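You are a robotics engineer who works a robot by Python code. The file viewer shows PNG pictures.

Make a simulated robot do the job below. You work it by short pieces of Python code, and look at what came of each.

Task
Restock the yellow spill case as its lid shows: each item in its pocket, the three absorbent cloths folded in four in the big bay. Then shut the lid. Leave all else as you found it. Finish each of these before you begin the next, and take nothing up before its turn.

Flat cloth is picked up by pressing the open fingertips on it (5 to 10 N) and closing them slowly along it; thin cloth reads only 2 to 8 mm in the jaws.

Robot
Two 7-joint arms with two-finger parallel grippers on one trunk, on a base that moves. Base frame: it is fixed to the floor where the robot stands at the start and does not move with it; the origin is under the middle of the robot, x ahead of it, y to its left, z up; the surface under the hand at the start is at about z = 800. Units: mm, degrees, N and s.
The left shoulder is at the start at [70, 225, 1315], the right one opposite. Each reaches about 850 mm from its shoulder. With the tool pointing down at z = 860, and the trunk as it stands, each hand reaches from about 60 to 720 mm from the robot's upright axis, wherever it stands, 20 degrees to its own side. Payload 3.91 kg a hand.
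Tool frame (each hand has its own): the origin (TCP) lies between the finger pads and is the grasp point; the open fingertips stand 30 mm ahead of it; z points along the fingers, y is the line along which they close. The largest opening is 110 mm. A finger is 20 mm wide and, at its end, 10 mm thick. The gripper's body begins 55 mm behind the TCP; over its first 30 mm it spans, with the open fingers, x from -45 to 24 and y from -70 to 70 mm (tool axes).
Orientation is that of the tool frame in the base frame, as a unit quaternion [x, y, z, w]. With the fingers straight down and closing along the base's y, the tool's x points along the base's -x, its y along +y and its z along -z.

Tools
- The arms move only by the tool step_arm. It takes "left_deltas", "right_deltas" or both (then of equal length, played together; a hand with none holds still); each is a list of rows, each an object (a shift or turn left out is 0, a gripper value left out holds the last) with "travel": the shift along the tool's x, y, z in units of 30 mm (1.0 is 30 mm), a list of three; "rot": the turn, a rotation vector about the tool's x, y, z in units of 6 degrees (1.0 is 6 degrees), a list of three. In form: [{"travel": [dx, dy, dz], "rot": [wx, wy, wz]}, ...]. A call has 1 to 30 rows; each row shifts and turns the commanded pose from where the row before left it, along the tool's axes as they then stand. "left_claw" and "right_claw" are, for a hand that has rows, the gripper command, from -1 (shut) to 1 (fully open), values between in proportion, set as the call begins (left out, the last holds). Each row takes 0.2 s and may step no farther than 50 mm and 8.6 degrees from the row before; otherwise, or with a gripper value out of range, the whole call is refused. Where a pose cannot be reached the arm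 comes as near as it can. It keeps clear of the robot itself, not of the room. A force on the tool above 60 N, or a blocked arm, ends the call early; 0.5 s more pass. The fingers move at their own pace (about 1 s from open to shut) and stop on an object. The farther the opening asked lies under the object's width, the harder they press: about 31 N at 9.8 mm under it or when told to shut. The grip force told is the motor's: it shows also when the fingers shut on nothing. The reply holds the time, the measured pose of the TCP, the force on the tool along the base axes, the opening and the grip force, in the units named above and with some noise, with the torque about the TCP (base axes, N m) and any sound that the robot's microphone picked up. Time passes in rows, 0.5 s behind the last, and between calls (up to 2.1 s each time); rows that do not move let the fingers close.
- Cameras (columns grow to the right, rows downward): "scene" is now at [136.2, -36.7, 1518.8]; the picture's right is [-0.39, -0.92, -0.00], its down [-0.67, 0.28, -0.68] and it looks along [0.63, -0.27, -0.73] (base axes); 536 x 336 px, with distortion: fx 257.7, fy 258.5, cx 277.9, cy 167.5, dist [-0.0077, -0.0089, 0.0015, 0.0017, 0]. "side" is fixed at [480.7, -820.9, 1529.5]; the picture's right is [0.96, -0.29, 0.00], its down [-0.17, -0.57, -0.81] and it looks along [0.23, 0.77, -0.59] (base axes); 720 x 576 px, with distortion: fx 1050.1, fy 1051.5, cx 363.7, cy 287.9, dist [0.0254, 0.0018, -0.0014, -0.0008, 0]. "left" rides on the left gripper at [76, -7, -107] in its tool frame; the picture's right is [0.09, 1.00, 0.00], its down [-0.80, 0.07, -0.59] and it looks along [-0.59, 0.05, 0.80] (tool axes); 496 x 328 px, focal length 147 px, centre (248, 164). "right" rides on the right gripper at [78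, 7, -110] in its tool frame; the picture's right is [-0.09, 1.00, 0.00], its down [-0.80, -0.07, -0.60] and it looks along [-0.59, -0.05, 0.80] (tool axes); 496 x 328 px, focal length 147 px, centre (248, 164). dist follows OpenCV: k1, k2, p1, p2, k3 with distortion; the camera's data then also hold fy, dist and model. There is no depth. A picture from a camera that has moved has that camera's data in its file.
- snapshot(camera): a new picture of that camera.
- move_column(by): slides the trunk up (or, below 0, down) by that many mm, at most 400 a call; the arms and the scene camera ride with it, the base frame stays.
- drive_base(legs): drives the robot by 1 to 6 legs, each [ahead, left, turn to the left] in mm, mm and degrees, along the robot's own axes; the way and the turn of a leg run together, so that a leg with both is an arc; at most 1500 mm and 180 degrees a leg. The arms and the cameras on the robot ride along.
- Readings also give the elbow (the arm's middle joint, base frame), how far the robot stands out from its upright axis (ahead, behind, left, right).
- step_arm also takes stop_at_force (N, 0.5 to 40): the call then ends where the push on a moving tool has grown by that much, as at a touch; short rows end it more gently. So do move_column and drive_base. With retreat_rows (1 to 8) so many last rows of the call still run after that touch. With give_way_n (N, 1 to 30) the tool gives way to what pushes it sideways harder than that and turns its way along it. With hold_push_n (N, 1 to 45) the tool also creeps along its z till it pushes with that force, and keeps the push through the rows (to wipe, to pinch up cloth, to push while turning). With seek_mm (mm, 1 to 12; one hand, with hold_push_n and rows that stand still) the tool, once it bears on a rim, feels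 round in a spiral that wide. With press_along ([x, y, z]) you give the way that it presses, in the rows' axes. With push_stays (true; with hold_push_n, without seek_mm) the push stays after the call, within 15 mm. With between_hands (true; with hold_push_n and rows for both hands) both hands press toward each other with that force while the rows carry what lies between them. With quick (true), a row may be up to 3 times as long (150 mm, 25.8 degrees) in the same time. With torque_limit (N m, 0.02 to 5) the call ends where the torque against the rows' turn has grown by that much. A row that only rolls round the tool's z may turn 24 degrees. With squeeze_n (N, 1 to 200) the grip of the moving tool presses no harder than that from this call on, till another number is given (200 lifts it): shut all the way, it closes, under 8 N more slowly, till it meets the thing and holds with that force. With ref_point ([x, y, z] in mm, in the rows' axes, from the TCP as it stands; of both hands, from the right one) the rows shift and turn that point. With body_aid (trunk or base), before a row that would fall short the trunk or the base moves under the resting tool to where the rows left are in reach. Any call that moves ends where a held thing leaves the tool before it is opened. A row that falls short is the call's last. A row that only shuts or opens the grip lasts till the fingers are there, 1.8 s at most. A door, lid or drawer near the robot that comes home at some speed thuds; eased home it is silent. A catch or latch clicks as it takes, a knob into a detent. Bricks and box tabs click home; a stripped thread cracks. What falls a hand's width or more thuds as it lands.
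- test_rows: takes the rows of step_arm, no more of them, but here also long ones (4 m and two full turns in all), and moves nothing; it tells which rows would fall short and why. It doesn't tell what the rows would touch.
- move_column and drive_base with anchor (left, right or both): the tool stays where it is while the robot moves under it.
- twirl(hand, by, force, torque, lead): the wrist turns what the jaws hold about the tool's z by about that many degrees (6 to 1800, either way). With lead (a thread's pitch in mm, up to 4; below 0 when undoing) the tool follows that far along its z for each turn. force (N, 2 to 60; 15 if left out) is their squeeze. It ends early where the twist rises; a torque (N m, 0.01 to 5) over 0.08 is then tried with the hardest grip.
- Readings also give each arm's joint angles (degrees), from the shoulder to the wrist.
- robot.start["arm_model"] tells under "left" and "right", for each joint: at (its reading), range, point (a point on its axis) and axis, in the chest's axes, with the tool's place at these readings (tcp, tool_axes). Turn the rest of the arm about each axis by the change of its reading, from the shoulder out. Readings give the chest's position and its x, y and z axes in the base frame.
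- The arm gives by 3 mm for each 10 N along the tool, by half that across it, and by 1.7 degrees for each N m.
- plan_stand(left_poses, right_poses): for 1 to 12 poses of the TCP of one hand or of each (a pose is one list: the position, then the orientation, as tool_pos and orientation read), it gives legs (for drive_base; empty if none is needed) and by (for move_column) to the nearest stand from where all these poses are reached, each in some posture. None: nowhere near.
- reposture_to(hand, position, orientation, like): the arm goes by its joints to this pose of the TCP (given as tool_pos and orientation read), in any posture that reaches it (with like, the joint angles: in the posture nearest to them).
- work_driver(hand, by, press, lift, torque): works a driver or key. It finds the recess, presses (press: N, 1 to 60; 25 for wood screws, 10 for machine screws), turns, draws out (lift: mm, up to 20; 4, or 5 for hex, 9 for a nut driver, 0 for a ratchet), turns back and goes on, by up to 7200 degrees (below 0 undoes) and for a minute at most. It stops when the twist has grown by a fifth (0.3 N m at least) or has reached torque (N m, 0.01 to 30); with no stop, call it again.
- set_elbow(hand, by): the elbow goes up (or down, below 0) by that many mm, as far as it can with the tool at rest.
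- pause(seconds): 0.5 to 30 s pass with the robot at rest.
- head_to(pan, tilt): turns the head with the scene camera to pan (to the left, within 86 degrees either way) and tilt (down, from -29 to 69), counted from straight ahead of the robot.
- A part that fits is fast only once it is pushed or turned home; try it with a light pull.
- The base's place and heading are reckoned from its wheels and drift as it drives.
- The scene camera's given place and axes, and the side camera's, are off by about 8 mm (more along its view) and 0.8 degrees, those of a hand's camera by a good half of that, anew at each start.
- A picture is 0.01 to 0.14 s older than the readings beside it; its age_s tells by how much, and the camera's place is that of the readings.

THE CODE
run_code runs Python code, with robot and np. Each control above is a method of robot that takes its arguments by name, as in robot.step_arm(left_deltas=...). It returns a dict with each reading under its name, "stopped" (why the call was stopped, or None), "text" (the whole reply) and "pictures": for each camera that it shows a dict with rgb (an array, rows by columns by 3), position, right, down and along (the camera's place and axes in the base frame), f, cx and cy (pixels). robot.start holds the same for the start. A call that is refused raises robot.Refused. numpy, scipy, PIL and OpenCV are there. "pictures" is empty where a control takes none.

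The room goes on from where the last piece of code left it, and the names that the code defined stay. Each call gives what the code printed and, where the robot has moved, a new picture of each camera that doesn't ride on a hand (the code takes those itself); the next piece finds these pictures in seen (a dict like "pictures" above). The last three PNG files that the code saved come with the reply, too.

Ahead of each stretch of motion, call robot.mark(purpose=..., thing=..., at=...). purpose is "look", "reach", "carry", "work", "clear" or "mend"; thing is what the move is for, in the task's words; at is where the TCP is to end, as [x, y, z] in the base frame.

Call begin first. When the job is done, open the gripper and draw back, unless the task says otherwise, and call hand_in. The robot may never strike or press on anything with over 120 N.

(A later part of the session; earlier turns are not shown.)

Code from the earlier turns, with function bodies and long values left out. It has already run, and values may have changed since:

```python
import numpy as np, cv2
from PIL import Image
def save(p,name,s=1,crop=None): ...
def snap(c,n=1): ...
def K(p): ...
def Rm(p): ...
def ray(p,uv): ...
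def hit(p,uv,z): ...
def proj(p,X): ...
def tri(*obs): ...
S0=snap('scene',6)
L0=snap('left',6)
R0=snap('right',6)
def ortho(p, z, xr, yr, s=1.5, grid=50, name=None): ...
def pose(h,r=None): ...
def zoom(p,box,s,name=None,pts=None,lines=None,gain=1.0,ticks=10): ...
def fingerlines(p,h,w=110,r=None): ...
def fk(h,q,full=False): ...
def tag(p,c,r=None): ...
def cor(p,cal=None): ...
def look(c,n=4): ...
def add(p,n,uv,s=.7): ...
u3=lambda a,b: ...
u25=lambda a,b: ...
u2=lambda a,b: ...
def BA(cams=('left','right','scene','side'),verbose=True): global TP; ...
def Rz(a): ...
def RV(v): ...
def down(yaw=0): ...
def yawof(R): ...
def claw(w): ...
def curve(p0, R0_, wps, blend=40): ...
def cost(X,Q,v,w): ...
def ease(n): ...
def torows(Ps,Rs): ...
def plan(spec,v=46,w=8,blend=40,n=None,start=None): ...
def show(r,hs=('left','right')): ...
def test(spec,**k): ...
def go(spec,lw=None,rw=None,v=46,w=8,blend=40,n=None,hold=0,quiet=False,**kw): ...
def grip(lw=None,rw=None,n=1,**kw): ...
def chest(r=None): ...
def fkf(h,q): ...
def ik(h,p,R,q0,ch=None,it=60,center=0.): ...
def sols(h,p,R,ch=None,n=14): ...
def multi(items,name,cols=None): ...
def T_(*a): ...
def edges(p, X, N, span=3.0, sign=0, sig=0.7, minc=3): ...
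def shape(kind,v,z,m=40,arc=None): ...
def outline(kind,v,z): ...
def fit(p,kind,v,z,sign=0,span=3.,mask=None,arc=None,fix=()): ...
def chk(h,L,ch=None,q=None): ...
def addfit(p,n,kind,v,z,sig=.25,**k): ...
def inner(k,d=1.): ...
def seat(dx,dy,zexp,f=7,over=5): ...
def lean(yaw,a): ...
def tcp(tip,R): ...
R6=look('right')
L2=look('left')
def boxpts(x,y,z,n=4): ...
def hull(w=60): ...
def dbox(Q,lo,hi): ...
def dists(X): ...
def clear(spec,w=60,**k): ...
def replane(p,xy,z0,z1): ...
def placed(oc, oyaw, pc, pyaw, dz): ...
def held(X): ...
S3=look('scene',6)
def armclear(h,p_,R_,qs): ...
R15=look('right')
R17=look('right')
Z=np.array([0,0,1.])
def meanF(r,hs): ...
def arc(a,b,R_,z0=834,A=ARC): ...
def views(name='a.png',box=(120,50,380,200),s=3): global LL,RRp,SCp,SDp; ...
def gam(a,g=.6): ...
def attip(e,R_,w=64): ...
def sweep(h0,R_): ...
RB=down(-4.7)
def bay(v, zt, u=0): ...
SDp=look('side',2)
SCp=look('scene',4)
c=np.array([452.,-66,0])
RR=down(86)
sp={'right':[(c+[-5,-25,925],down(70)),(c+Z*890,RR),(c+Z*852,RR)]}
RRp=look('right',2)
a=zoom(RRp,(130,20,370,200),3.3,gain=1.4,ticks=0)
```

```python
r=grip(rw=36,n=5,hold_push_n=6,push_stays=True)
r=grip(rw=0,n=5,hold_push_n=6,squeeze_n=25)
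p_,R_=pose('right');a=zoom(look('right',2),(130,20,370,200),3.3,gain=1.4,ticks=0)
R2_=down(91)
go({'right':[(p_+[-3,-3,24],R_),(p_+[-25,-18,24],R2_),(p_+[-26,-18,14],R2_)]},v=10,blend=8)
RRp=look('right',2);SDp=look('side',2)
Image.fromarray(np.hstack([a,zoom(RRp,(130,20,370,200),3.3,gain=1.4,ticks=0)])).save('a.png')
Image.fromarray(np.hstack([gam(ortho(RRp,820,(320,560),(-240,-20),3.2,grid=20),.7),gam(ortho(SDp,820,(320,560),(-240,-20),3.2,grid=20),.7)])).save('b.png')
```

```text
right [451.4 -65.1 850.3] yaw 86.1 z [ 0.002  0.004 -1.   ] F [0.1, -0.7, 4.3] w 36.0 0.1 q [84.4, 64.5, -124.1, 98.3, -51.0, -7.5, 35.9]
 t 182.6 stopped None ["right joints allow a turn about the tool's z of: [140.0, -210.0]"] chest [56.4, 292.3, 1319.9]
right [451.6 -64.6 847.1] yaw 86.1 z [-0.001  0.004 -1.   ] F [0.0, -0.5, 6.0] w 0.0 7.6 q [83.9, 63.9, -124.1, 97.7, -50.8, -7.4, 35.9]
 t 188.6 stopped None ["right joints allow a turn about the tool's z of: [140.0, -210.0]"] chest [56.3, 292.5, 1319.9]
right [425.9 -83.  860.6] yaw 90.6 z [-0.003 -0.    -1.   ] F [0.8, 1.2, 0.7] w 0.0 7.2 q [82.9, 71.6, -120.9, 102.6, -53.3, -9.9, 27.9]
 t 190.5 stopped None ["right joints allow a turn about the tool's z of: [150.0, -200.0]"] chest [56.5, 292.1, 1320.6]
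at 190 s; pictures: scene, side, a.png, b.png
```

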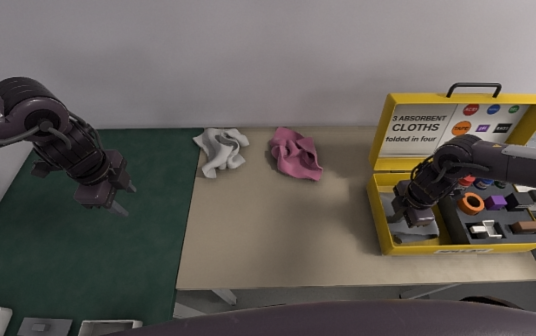

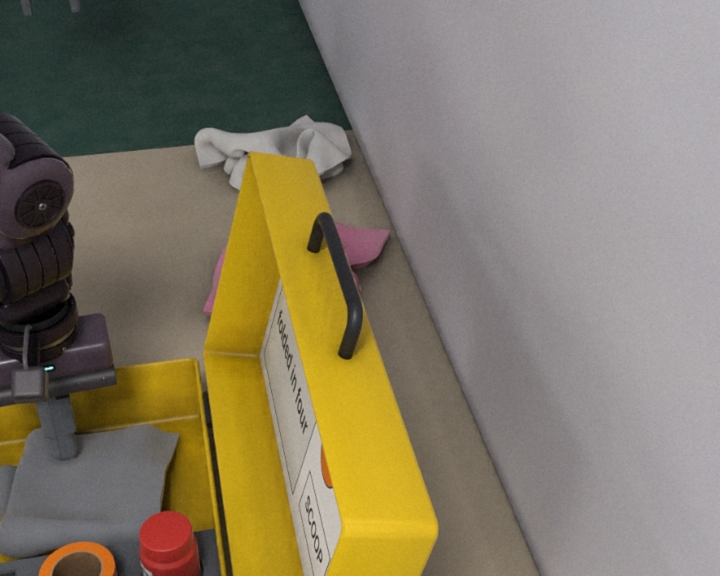

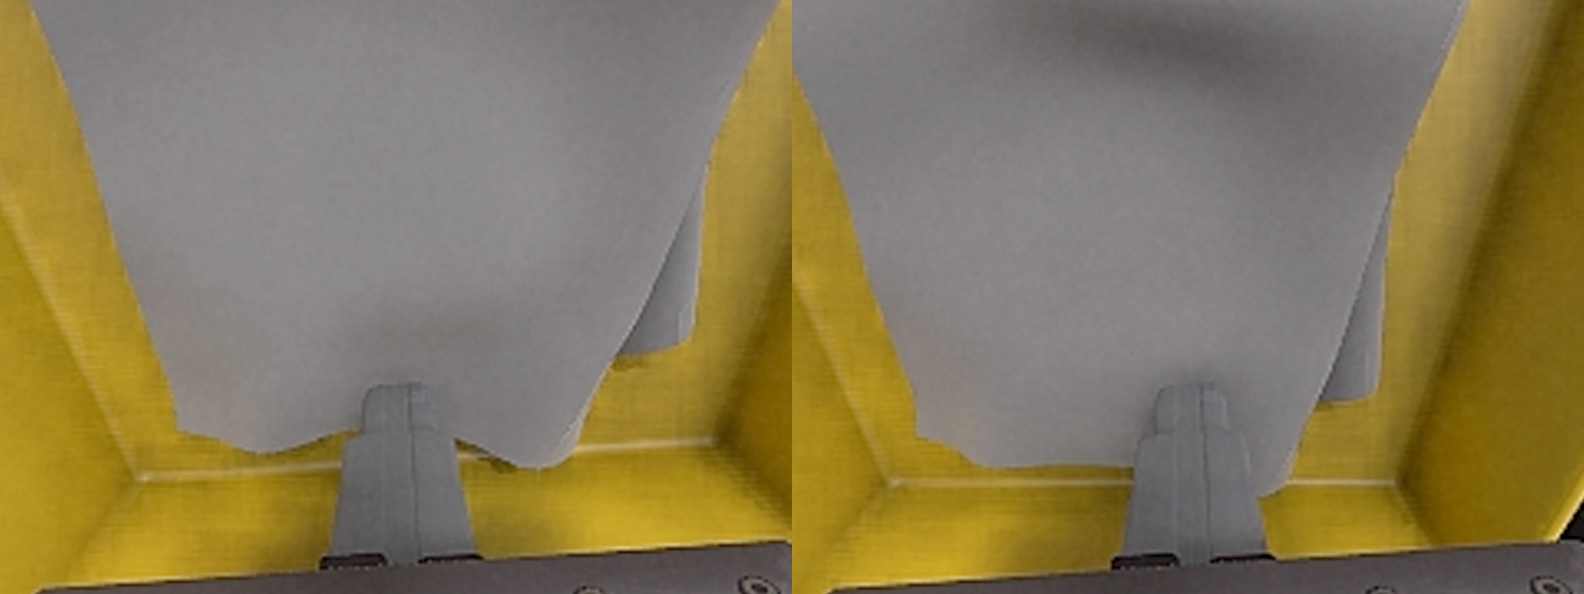

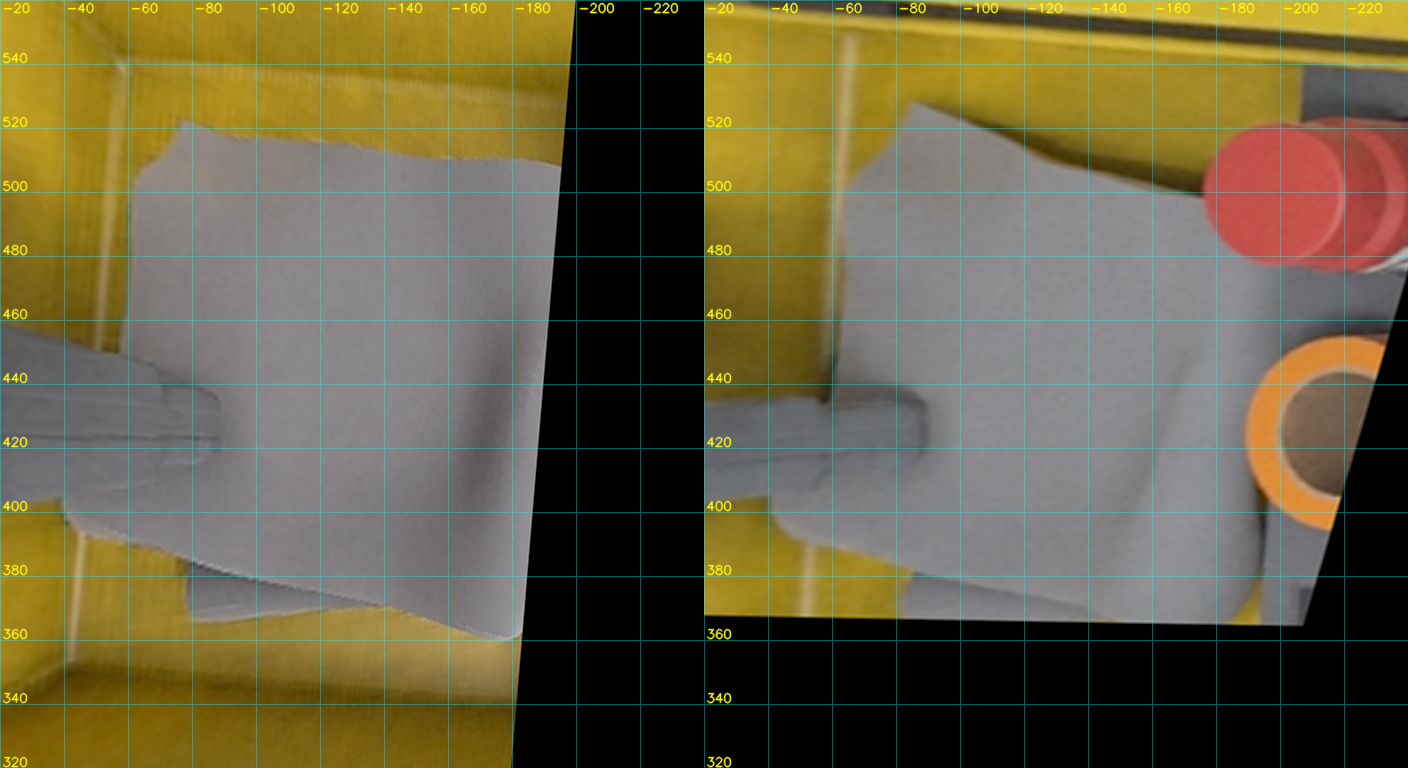

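```python
c=np.array([411.,-63,0]);RR=down(82);p_,R_=pose('right')
go({'right':[(p_+[-3,4,16],R_),(c+Z*876,RR)]},rw=56,n=5)
go({'right':[(c+Z*846,RR)]},v=8,stop_at_force=8)
a=zoom(look('right',2),(130,20,370,200),3.3,gain=1.4,ticks=0)
r=grip(rw=0,squeeze_n=15)
RRp=look('right',2);SDp=look('side',2)
Image.fromarray(np.hstack([a,zoom(RRp,(130,20,370,200),3.3,gain=1.4,ticks=0)])).save('a.png')
Image.fromarray(np.hstack([gam(ortho(RRp,820,(320,560),(-240,-20),3.2,grid=20),.7),gam(ortho(SDp,820,(320,560),(-240,-20),3.2,grid=20),.7)])).save('b.png')
```

```text
right [410.3 -63.1 876.1] yaw 82.5 z [ 0.004 -0.002 -1.   ] F [1.9, 0.4, 0.5] w 56.0 0.1 q [83.0, 73.8, -119.0, 109.0, -56.1, -13.1, 39.4]
 t 192.0 stopped None ["right joints allow a turn about the tool's z of: [130.0, -210.0]"] chest [56.2, 292.1, 1320.6]
right [411.2 -62.7 846.4] yaw 81.9 z [ 0.004 -0.005 -1.   ] F [1.1, 1.4, 6.4] w 56.0 0.1 q [78.8, 70.4, -119.7, 104.8, -51.1, -13.6, 38.9]
 t 193.7 stopped None ["right joints allow a turn about the tool's z of: [130.0, -210.0]"] chest [55.9, 292.3, 1320.7]
right [411.7 -62.2 846.6] yaw 81.9 z [ 0.005 -0.003 -1.   ] F [1.7, 0.9, 6.2] w 13.6 11.6 q [78.6, 70.5, -119.5, 104.9, -51.1, -13.6, 38.9]
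 t 196.0 stopped None ["right joints allow a turn about the tool's z of: [130.0, -210.0]"] chest [56.1, 292.6, 1320.6]
at 196 s; pictures: scene, side, a.png, b.png
```

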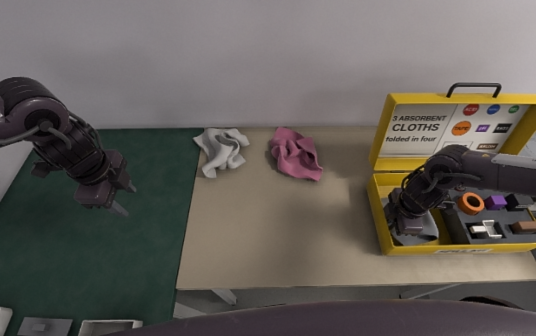

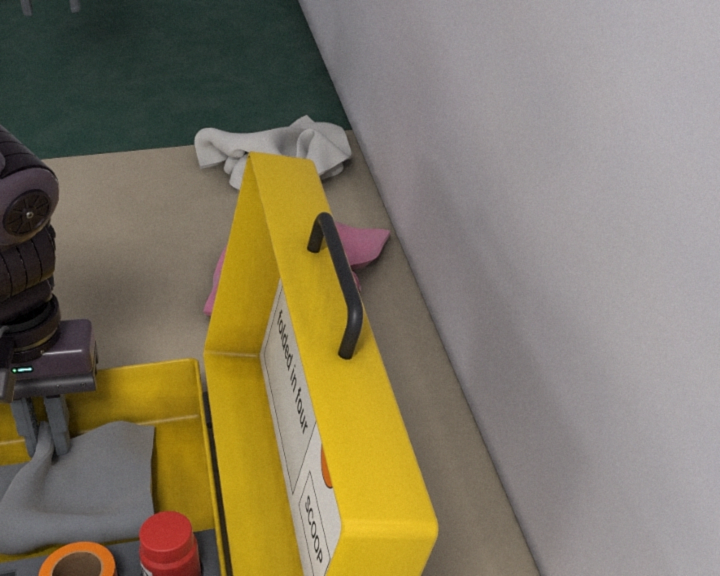

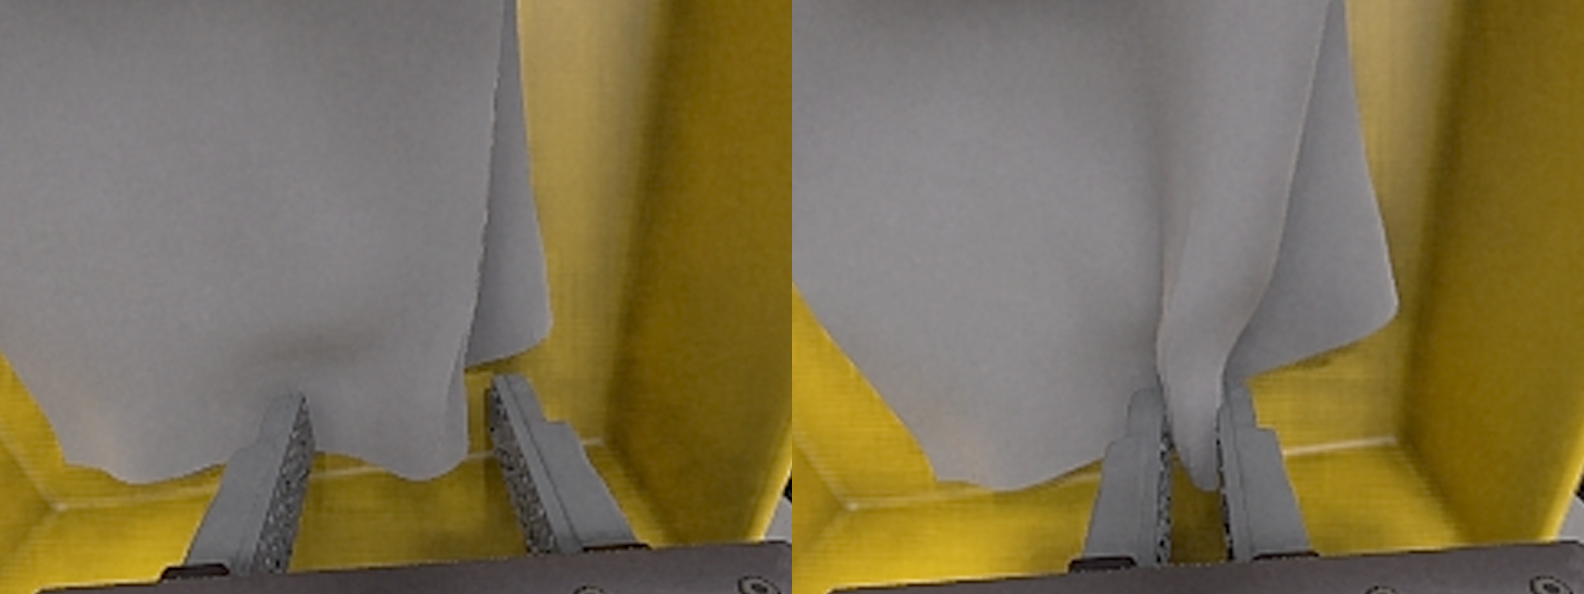

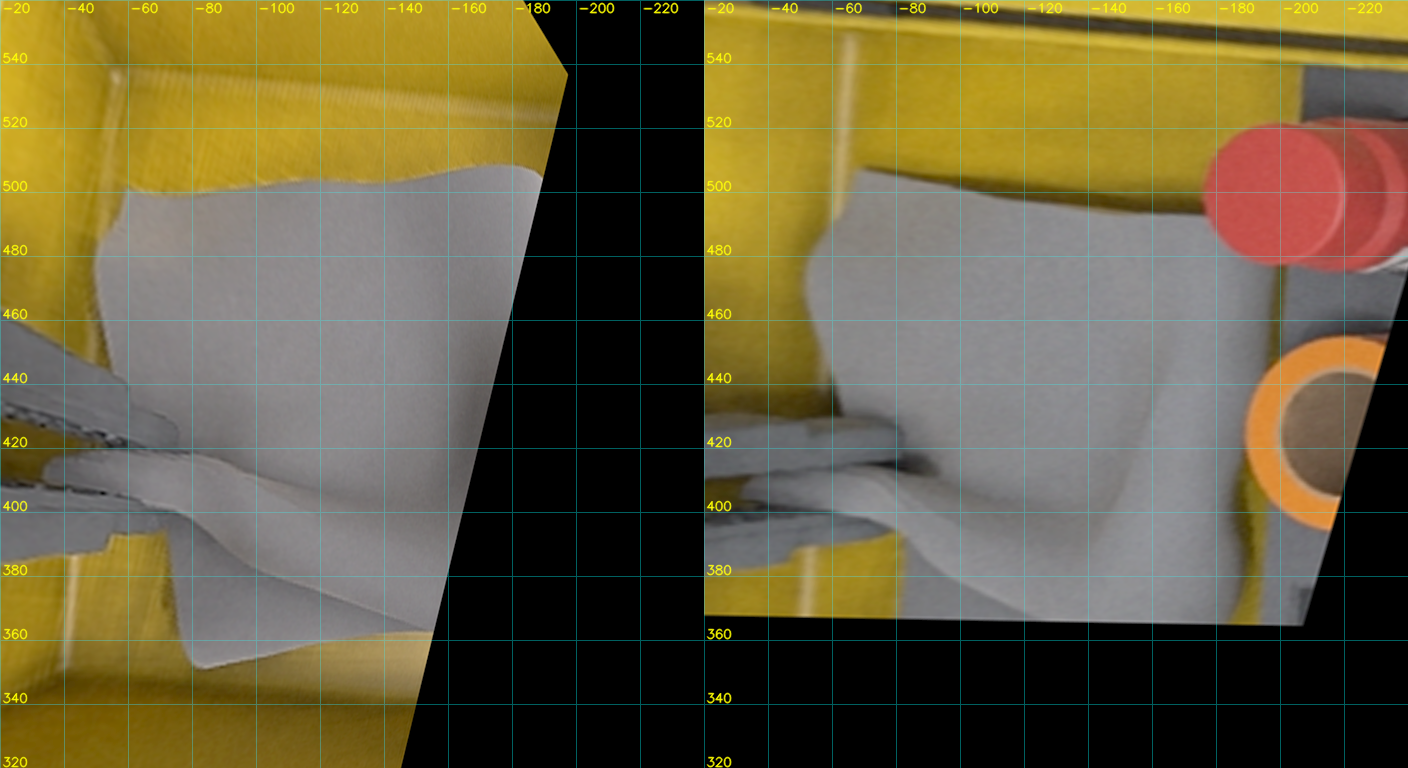

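```python
p_,R_=pose('right')
go({'right':[(p_+[0,0,22],R_)]},v=10)
a=zoom(look('right',2),(130,20,370,200),3.3,gain=1.4,ticks=0)
go({'right':[(p_+[-22,-16,22],down(88)),(p_+[-24,-17,13],down(88))]},v=10,blend=6)
RRp=look('right',2);SDp=look('side',2)
Image.fromarray(np.hstack([a,zoom(RRp,(130,20,370,200),3.3,gain=1.4,ticks=0)])).save('a.png')
Image.fromarray(np.hstack([gam(ortho(RRp,820,(320,560),(-240,-20),3.2,grid=20),.7),gam(ortho(SDp,820,(320,560),(-240,-20),3.2,grid=20),.7)])).save('b.png')
```

```text
right [411.4 -62.1 867.4] yaw 81.8 z [ 0.001 -0.002 -1.   ] F [0.2, 1.9, -0.4] w 12.5 12.7 q [80.8, 72.7, -118.0, 107.6, -55.1, -13.3, 39.8]
 t 197.5 stopped None ["right joints allow a turn about the tool's z of: [130.0, -210.0]"] chest [56.1, 292.1, 1320.6]
right [387.7 -80.2 859.5] yaw 88.1 z [-0.006  0.003 -1.   ] F [0.5, 0.2, 0.6] w 12.8 13.4 q [79.6, 77.3, -119.3, 108.8, -52.6, -13.8, 29.4]
 t 198.9 stopped None ["right joints allow a turn about the tool's z of: [140.0, -200.0]"] chest [56.2, 292.0, 1320.6]
at 199 s; pictures: scene, side, a.png, b.png
```

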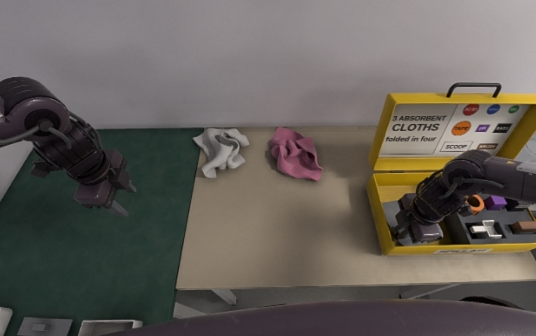

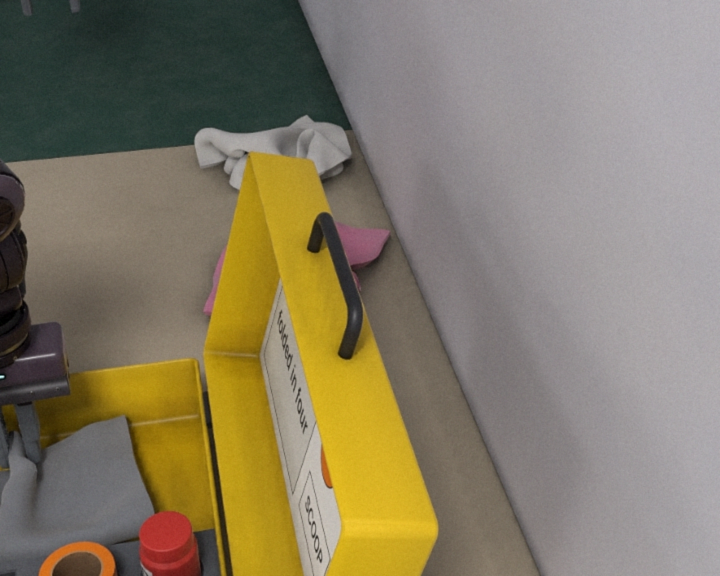

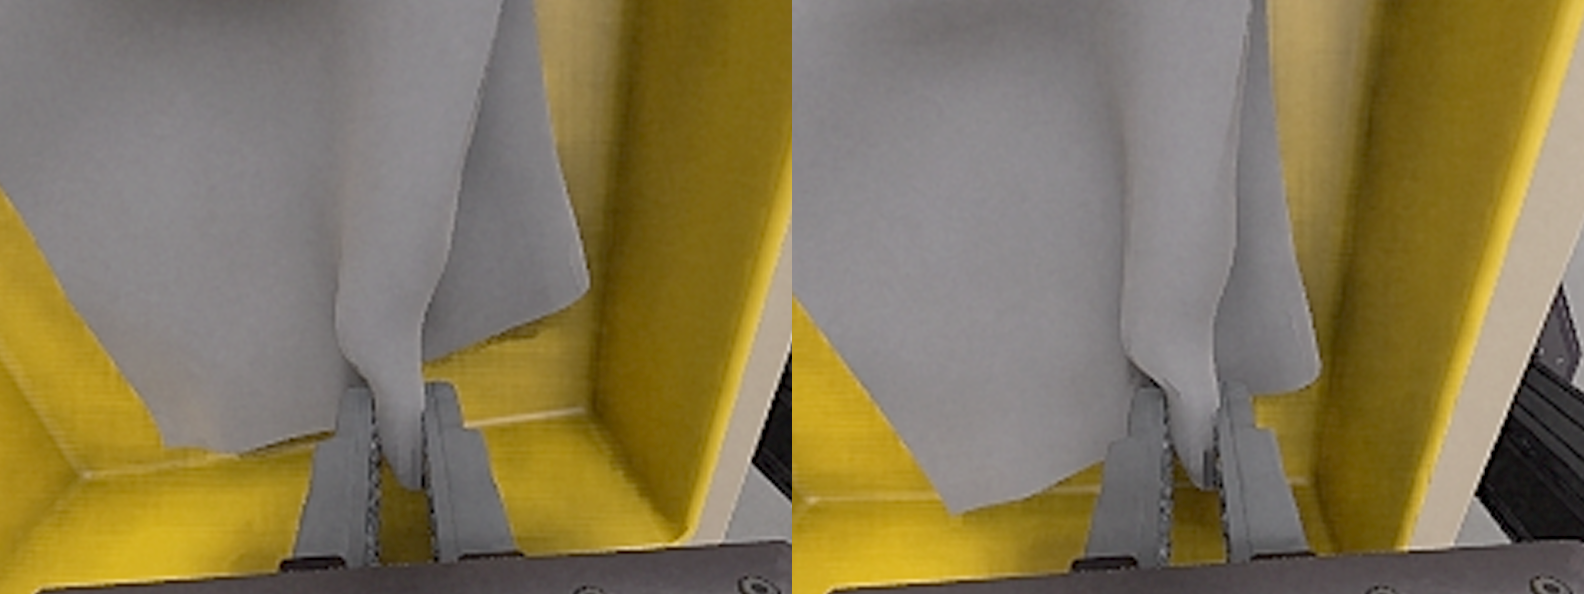

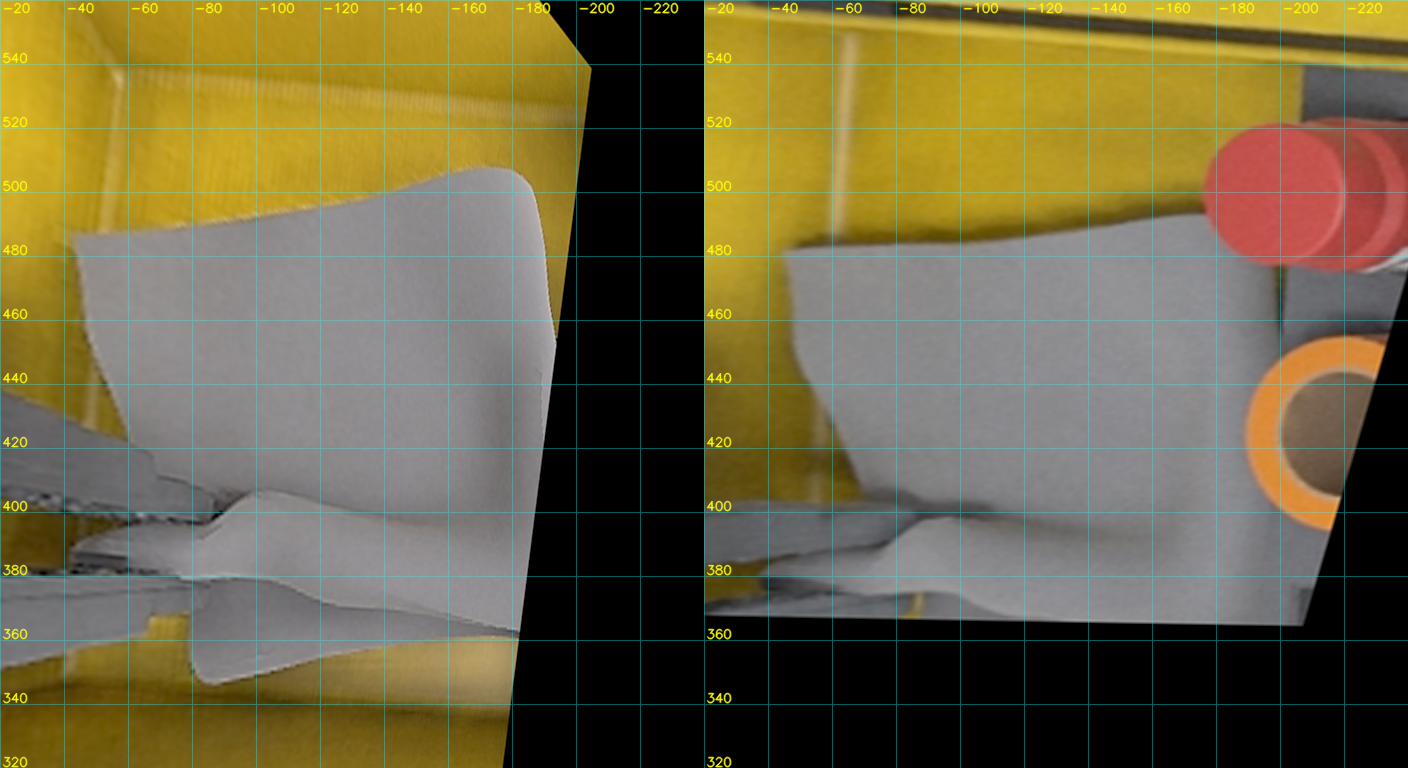

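```python
p_,R_=pose('right')
go({'right':[(p_+[0,-6,10],down(78)),(p_+[-1,-12,2],down(72))]},v=8,w=5,blend=6)
p_,R_=pose('right')
go({'right':[(p_+[-9,3,2],R_)]},rw=40,n=4)
robot.mark(purpose='clear',thing='grey absorbent cloth',at=[400,-60,960])
go({'right':[(p_+[-16,4,30],R_),((400,-50,965),down(80))]},v=25,blend=15)
RRp=look('right',2);SDp=look('side',2);SCp=look('scene',4)
zoom(RRp,(100,0,400,200),4,'a.png',gain=1.4,ticks=0)
Image.fromarray(np.hstack([gam(ortho(RRp,820,(320,560),(-240,-20),3.2,grid=20),.7),gam(ortho(SCp,820,(320,560),(-240,-20),3.2,grid=20),.7)])).save('b.png')
```

```text
right [386.  -91.5 862.1] yaw 71.9 z [ 0.009  0.001 -1.   ] F [1.5, 0.9, 1.5] w 12.2 14.1 q [78.3, 79.6, -117.4, 108.8, -52.6, -14.0, 43.2]
 t 200.7 stopped None ["right joints allow a turn about the tool's z of: [130.0, -220.0]"] chest [56.1, 292.1, 1320.6]
right [377.1 -88.4 863.7] yaw 71.9 z [ 0.006  0.002 -1.   ] F [1.0, 0.9, 0.0] w 40.0 0.0 q [78.0, 80.8, -117.4, 110.6, -52.6, -14.9, 43.5]
 t 201.8 stopped None ["right joints allow a turn about the tool's z of: [130.0, -220.0]"] chest [55.9, 292.0, 1320.6]
right [400.2 -50.2 965. ] yaw 80.2 z [ 0.001 -0.004 -1.   ] F [1.3, 1.0, 1.9] w 40.0 0.0 q [93.2, 80.9, -112.8, 121.3, -72.7, -9.9, 48.7]
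 t 203.5 stopped None ["right joints allow a turn about the tool's z of: [120.0, -220.0]"] chest [56.4, 292.2, 1320.8]
at 203 s; pictures: scene, side, a.png, b.png
```

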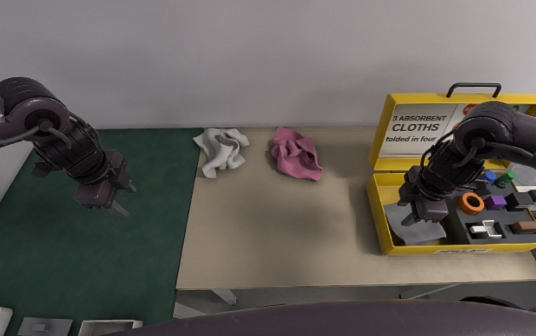

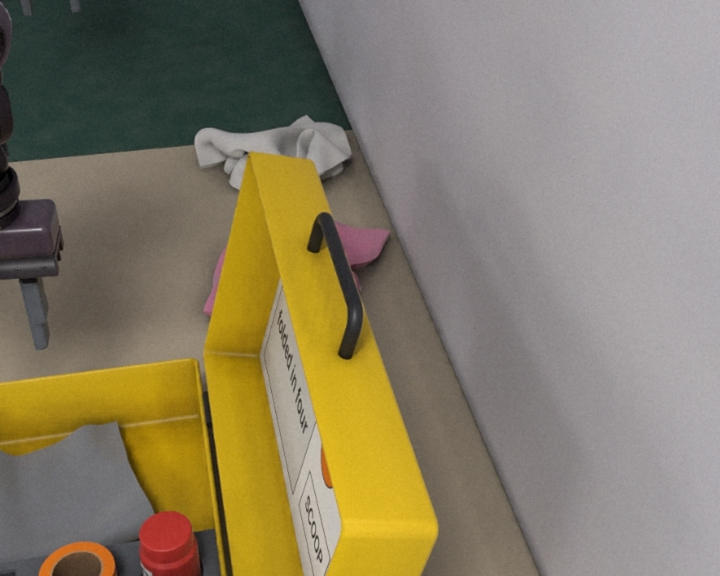

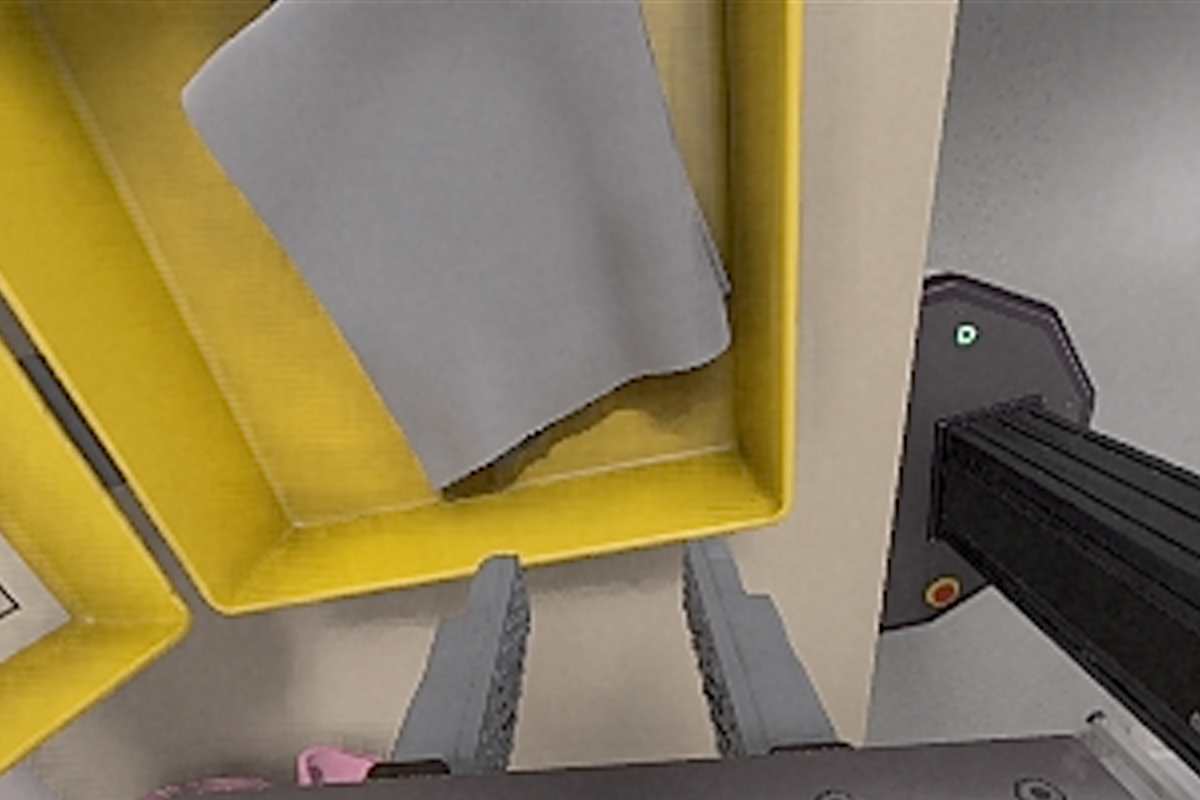

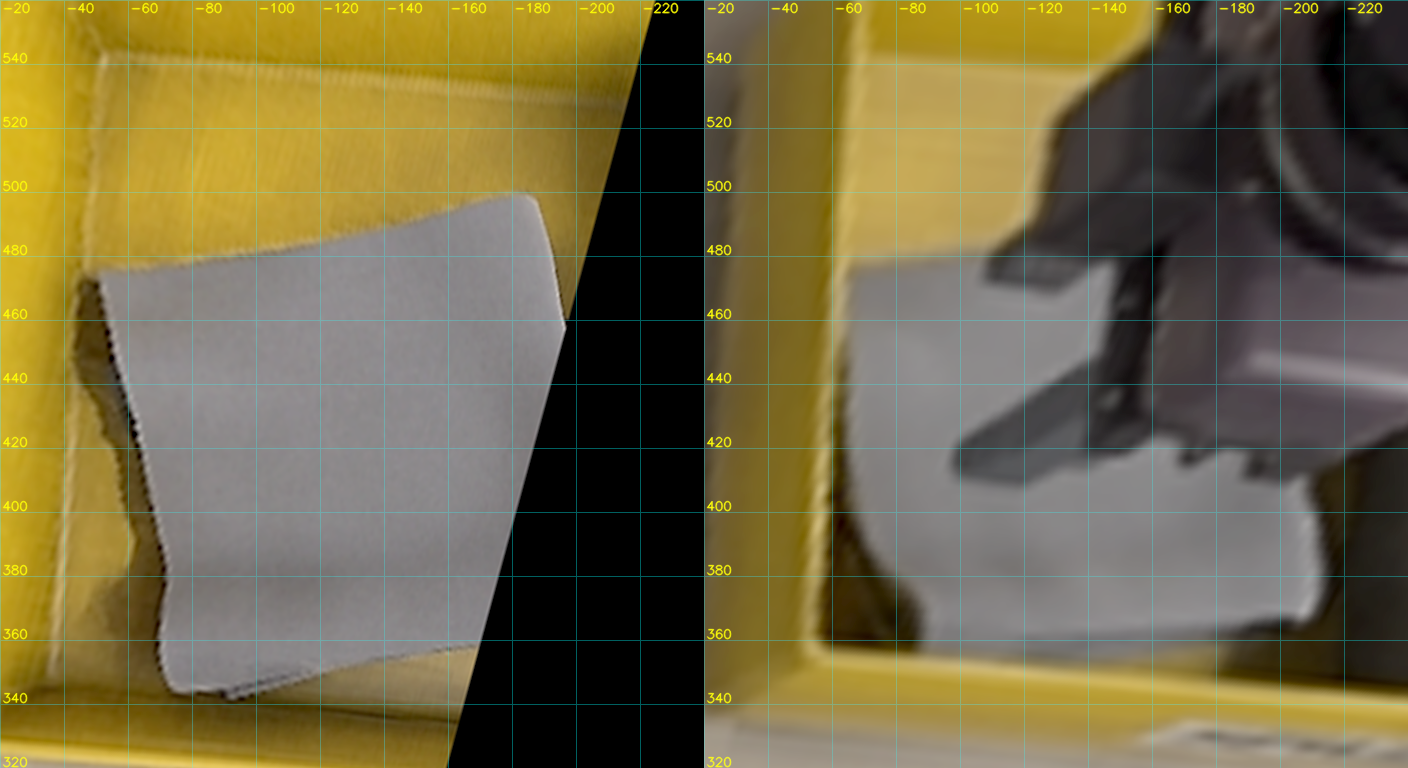

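```python
zoom(R15,(255,0,400,195),5.5,'a.png',gain=1.3,ticks=10)
S5=look('scene',8)
Image.fromarray(np.hstack([zoom(S5,(260,120,330,190),10,gain=1.2),zoom(L0,(255,105,315,175),10,gain=1.3)])).save('b.png')
Image.fromarray(np.hstack([zoom(S0,(115,190,185,260),8,gain=1.3),zoom(R0,(395,120,465,190),8,gain=1.3),zoom(R6,(140,135,210,205),8,gain=1.3)])).save('c.png')
```

```text
at 203 s; pictures: a.png, b.png, c.png
```

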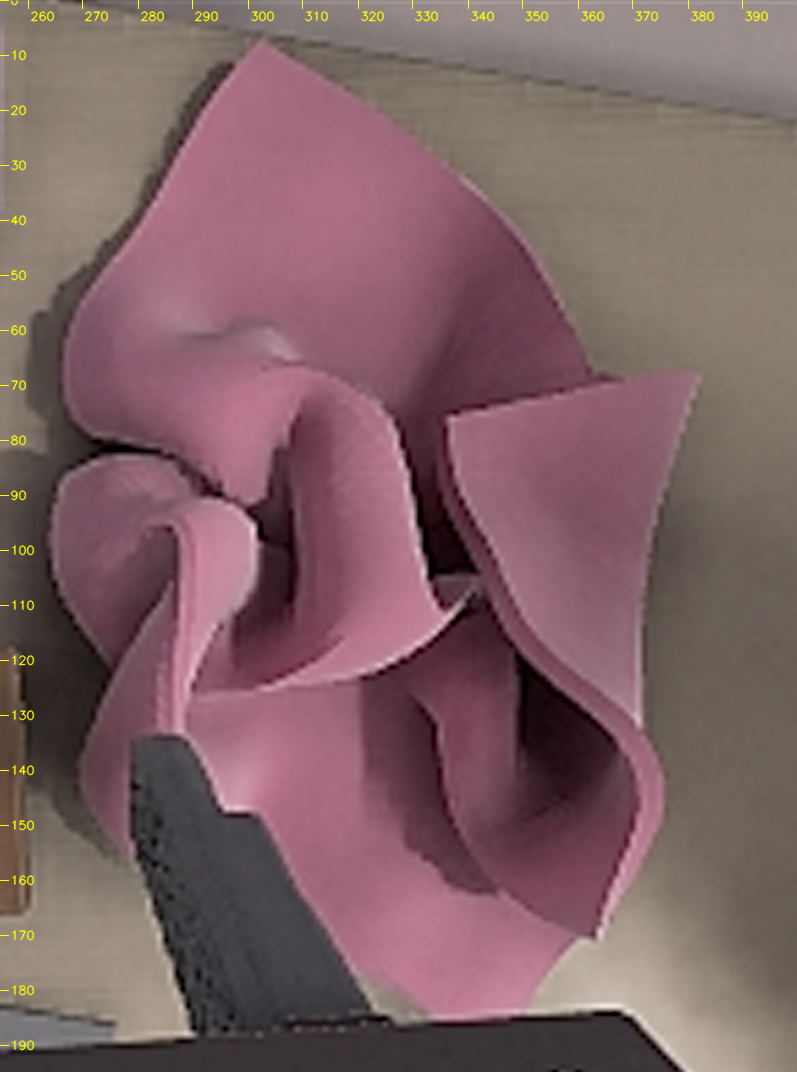

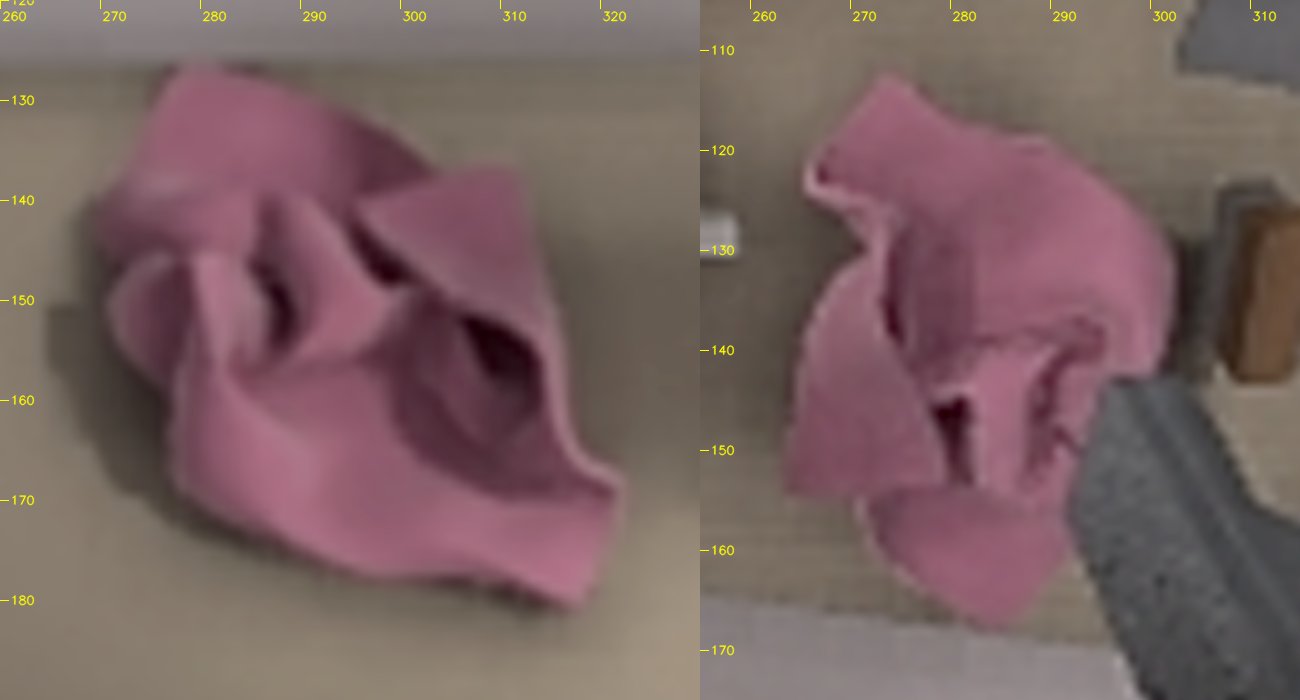

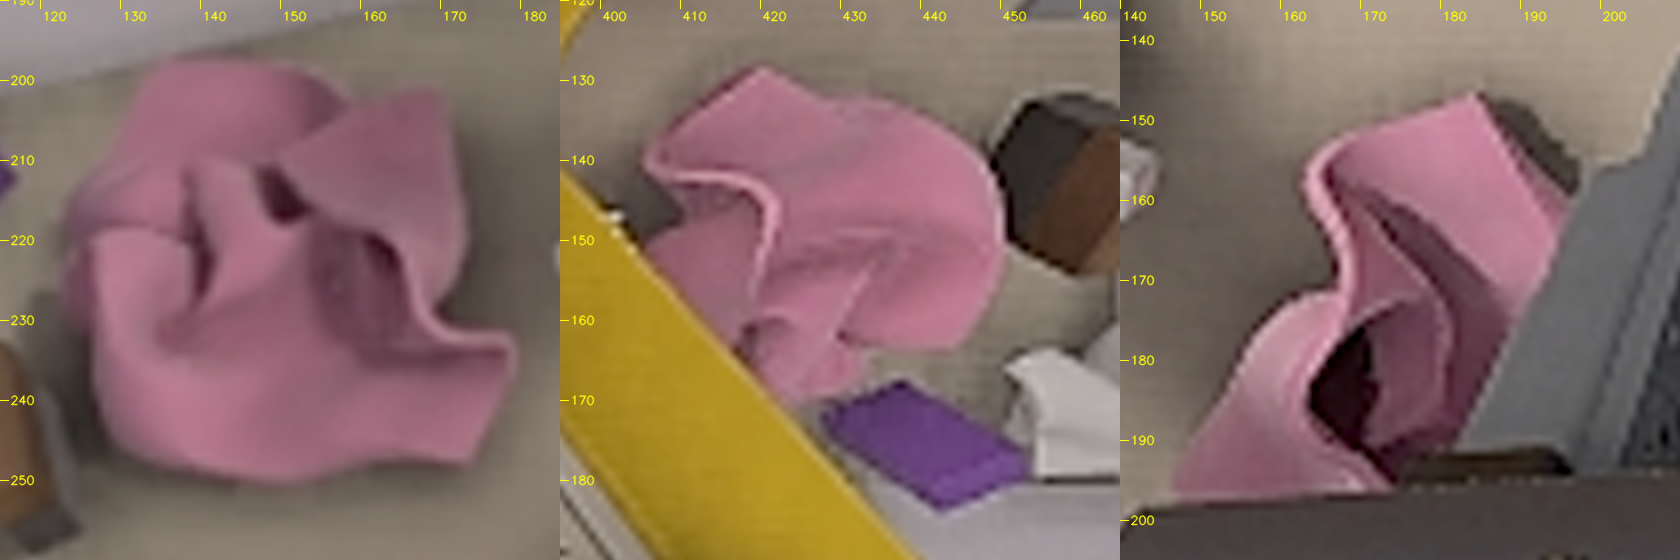

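```python
Image.fromarray(np.hstack([zoom(R15,(70,0,225,150),5,gain=1.0,ticks=10),zoom(R17,(78,40,233,190),5,gain=1.2,ticks=10)])).save('a.png')
Image.fromarray(np.hstack([zoom(S5,(185,120,255,190),10,gain=1.0),zoom(SDp,(185,90,360,230),5,gain=1.0)])).save('b.png')
print('P1');T_((S5,(317.3,180.5)),(SDp,(204,312)))
print('P2');T_((R15,(382.5,67.5)),(S3,(330.5,152.5)),(L2,proj(cor(L2),(735,100,820))));T_((R15,(382.5,67.5)),(S5,(311.7,136.7)),(L0,(263.5,154.3)),(S0,(170,201.3)))
print('top bend');T_((R15,(336,76)),(S5,(296,140.5)),(L0,(279.7,154)),(S0,(149.5,210.5)))
print('P3');T_((R15,(302.5,7.3)),(SDp,(390,231)),(L0,(284,168)))
print('rim near');T_((R15,(363.5,170.5)),(S5,(322,168)),(L0,(265.3,123)),(S0,(179,233)),(R0,(405.3,140)))
```

```text
P1
[584.9 108.8 808. ] 1.0
P2
[750.2  94.8 820.4] 6.8
[758.5  92.4 817.5] 3.3
top bend
[739.6 155.  828.5] 2.3
P3
[828.8 200.  809.2] 1.5
rim near
[623.8  81.4 813.5] 2.8
at 203 s; pictures: a.png, b.png
```

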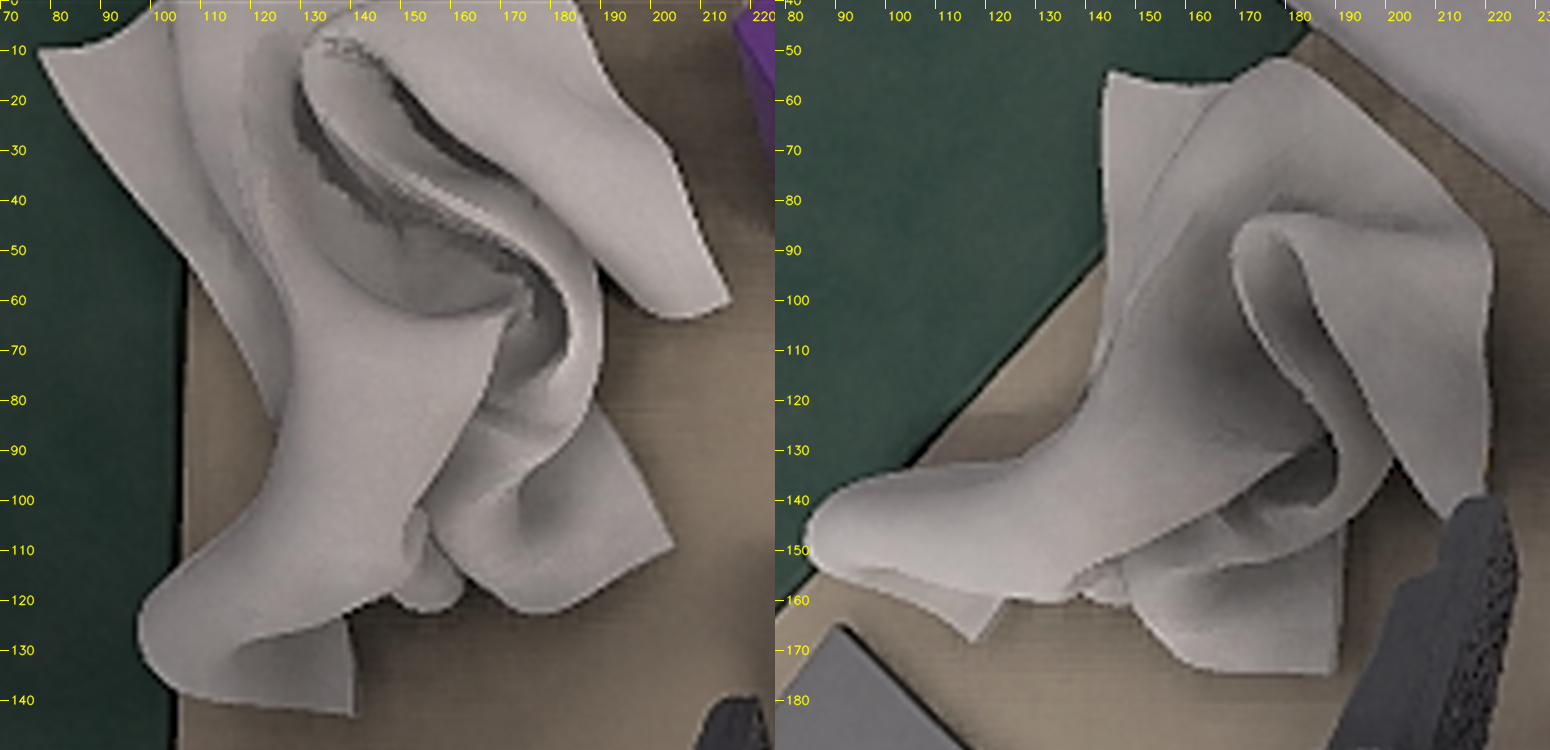

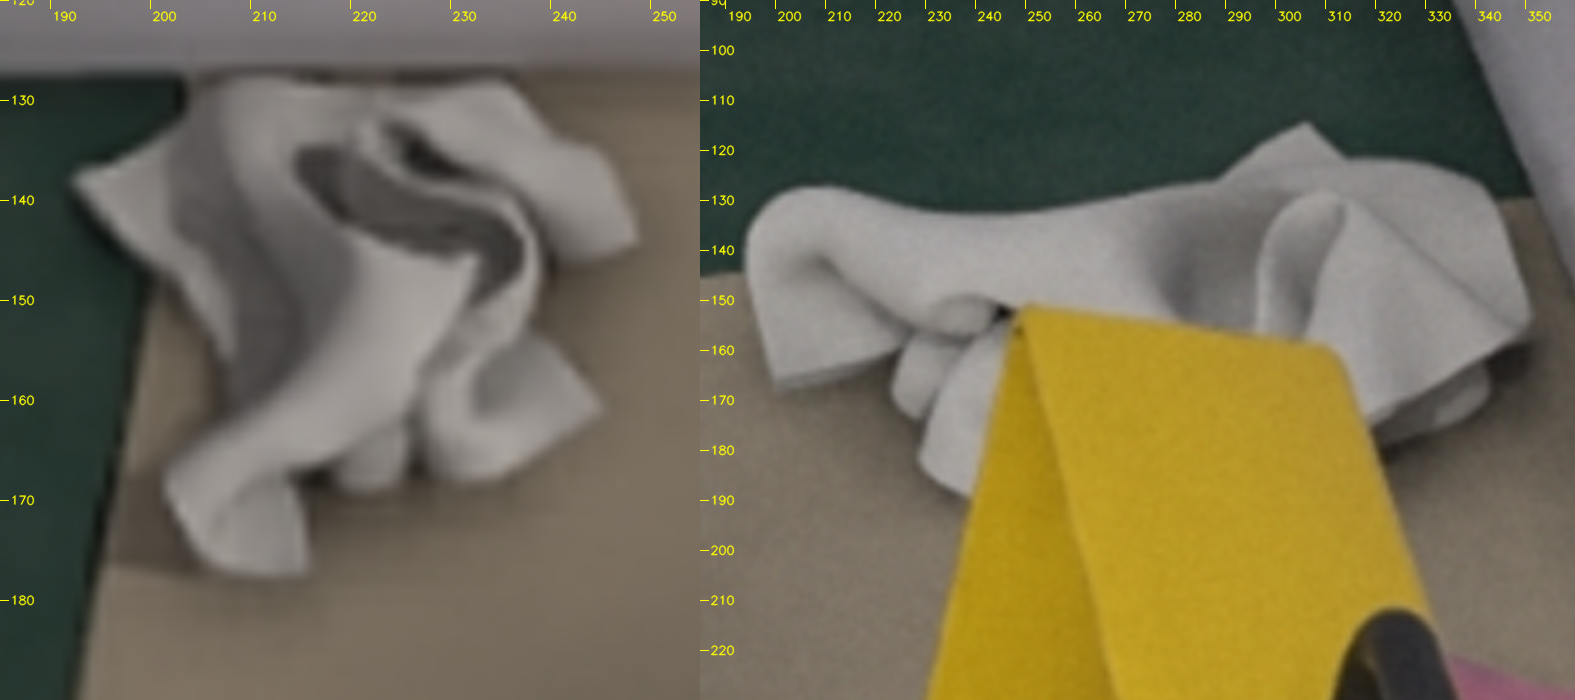

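```python
print('W1');T_((S5,(216,177.5)),(SDp,(200,167)))
print('lobe');T_((S5,(201.5,168)),(SDp,(202,128.5)))
print(hit(S5,[(245.5,161),(249,144),(192,138)],808).round(0))
RLw=lean(-150,20)
robot.mark(purpose='reach',thing='white absorbent cloth: near left corner',at=[635,450,840])
sp={'left':[(tcp((600,455,890),RLw),RLw)]}
test(sp);go(sp,lw=44)
LL=look('left',4);zoom(LL,(110,0,390,200),5,'a.png',gain=1.1)
ortho(LL,808,(580,860),(290,560),3.4,grid=20,name='b.png');
```

```text
W1
[633.3 432.1 802.3] 0.3
lobe
[646.8 469.8 840.5] 1.3
[[685. 334. 808.]
 [757. 320. 808.]
 [805. 521. 808.]]
9 rows: every row is in reach
left [591.4 449.4 918.3] yaw -149.9 z [ 0.295  0.171 -0.94 ] F [-3.1, 0.7, 1.6] w 43.8 0.1 q [94.2, 23.1, -124.5, 89.6, -59.4, -15.9, 6.8]
 t 205.8 stopped None ["left joints allow a turn about the tool's z of: [190.0, -180.0]"] chest [56.7, 291.1, 1317.0]
at 206 s; pictures: scene, side, a.png, b.png
```

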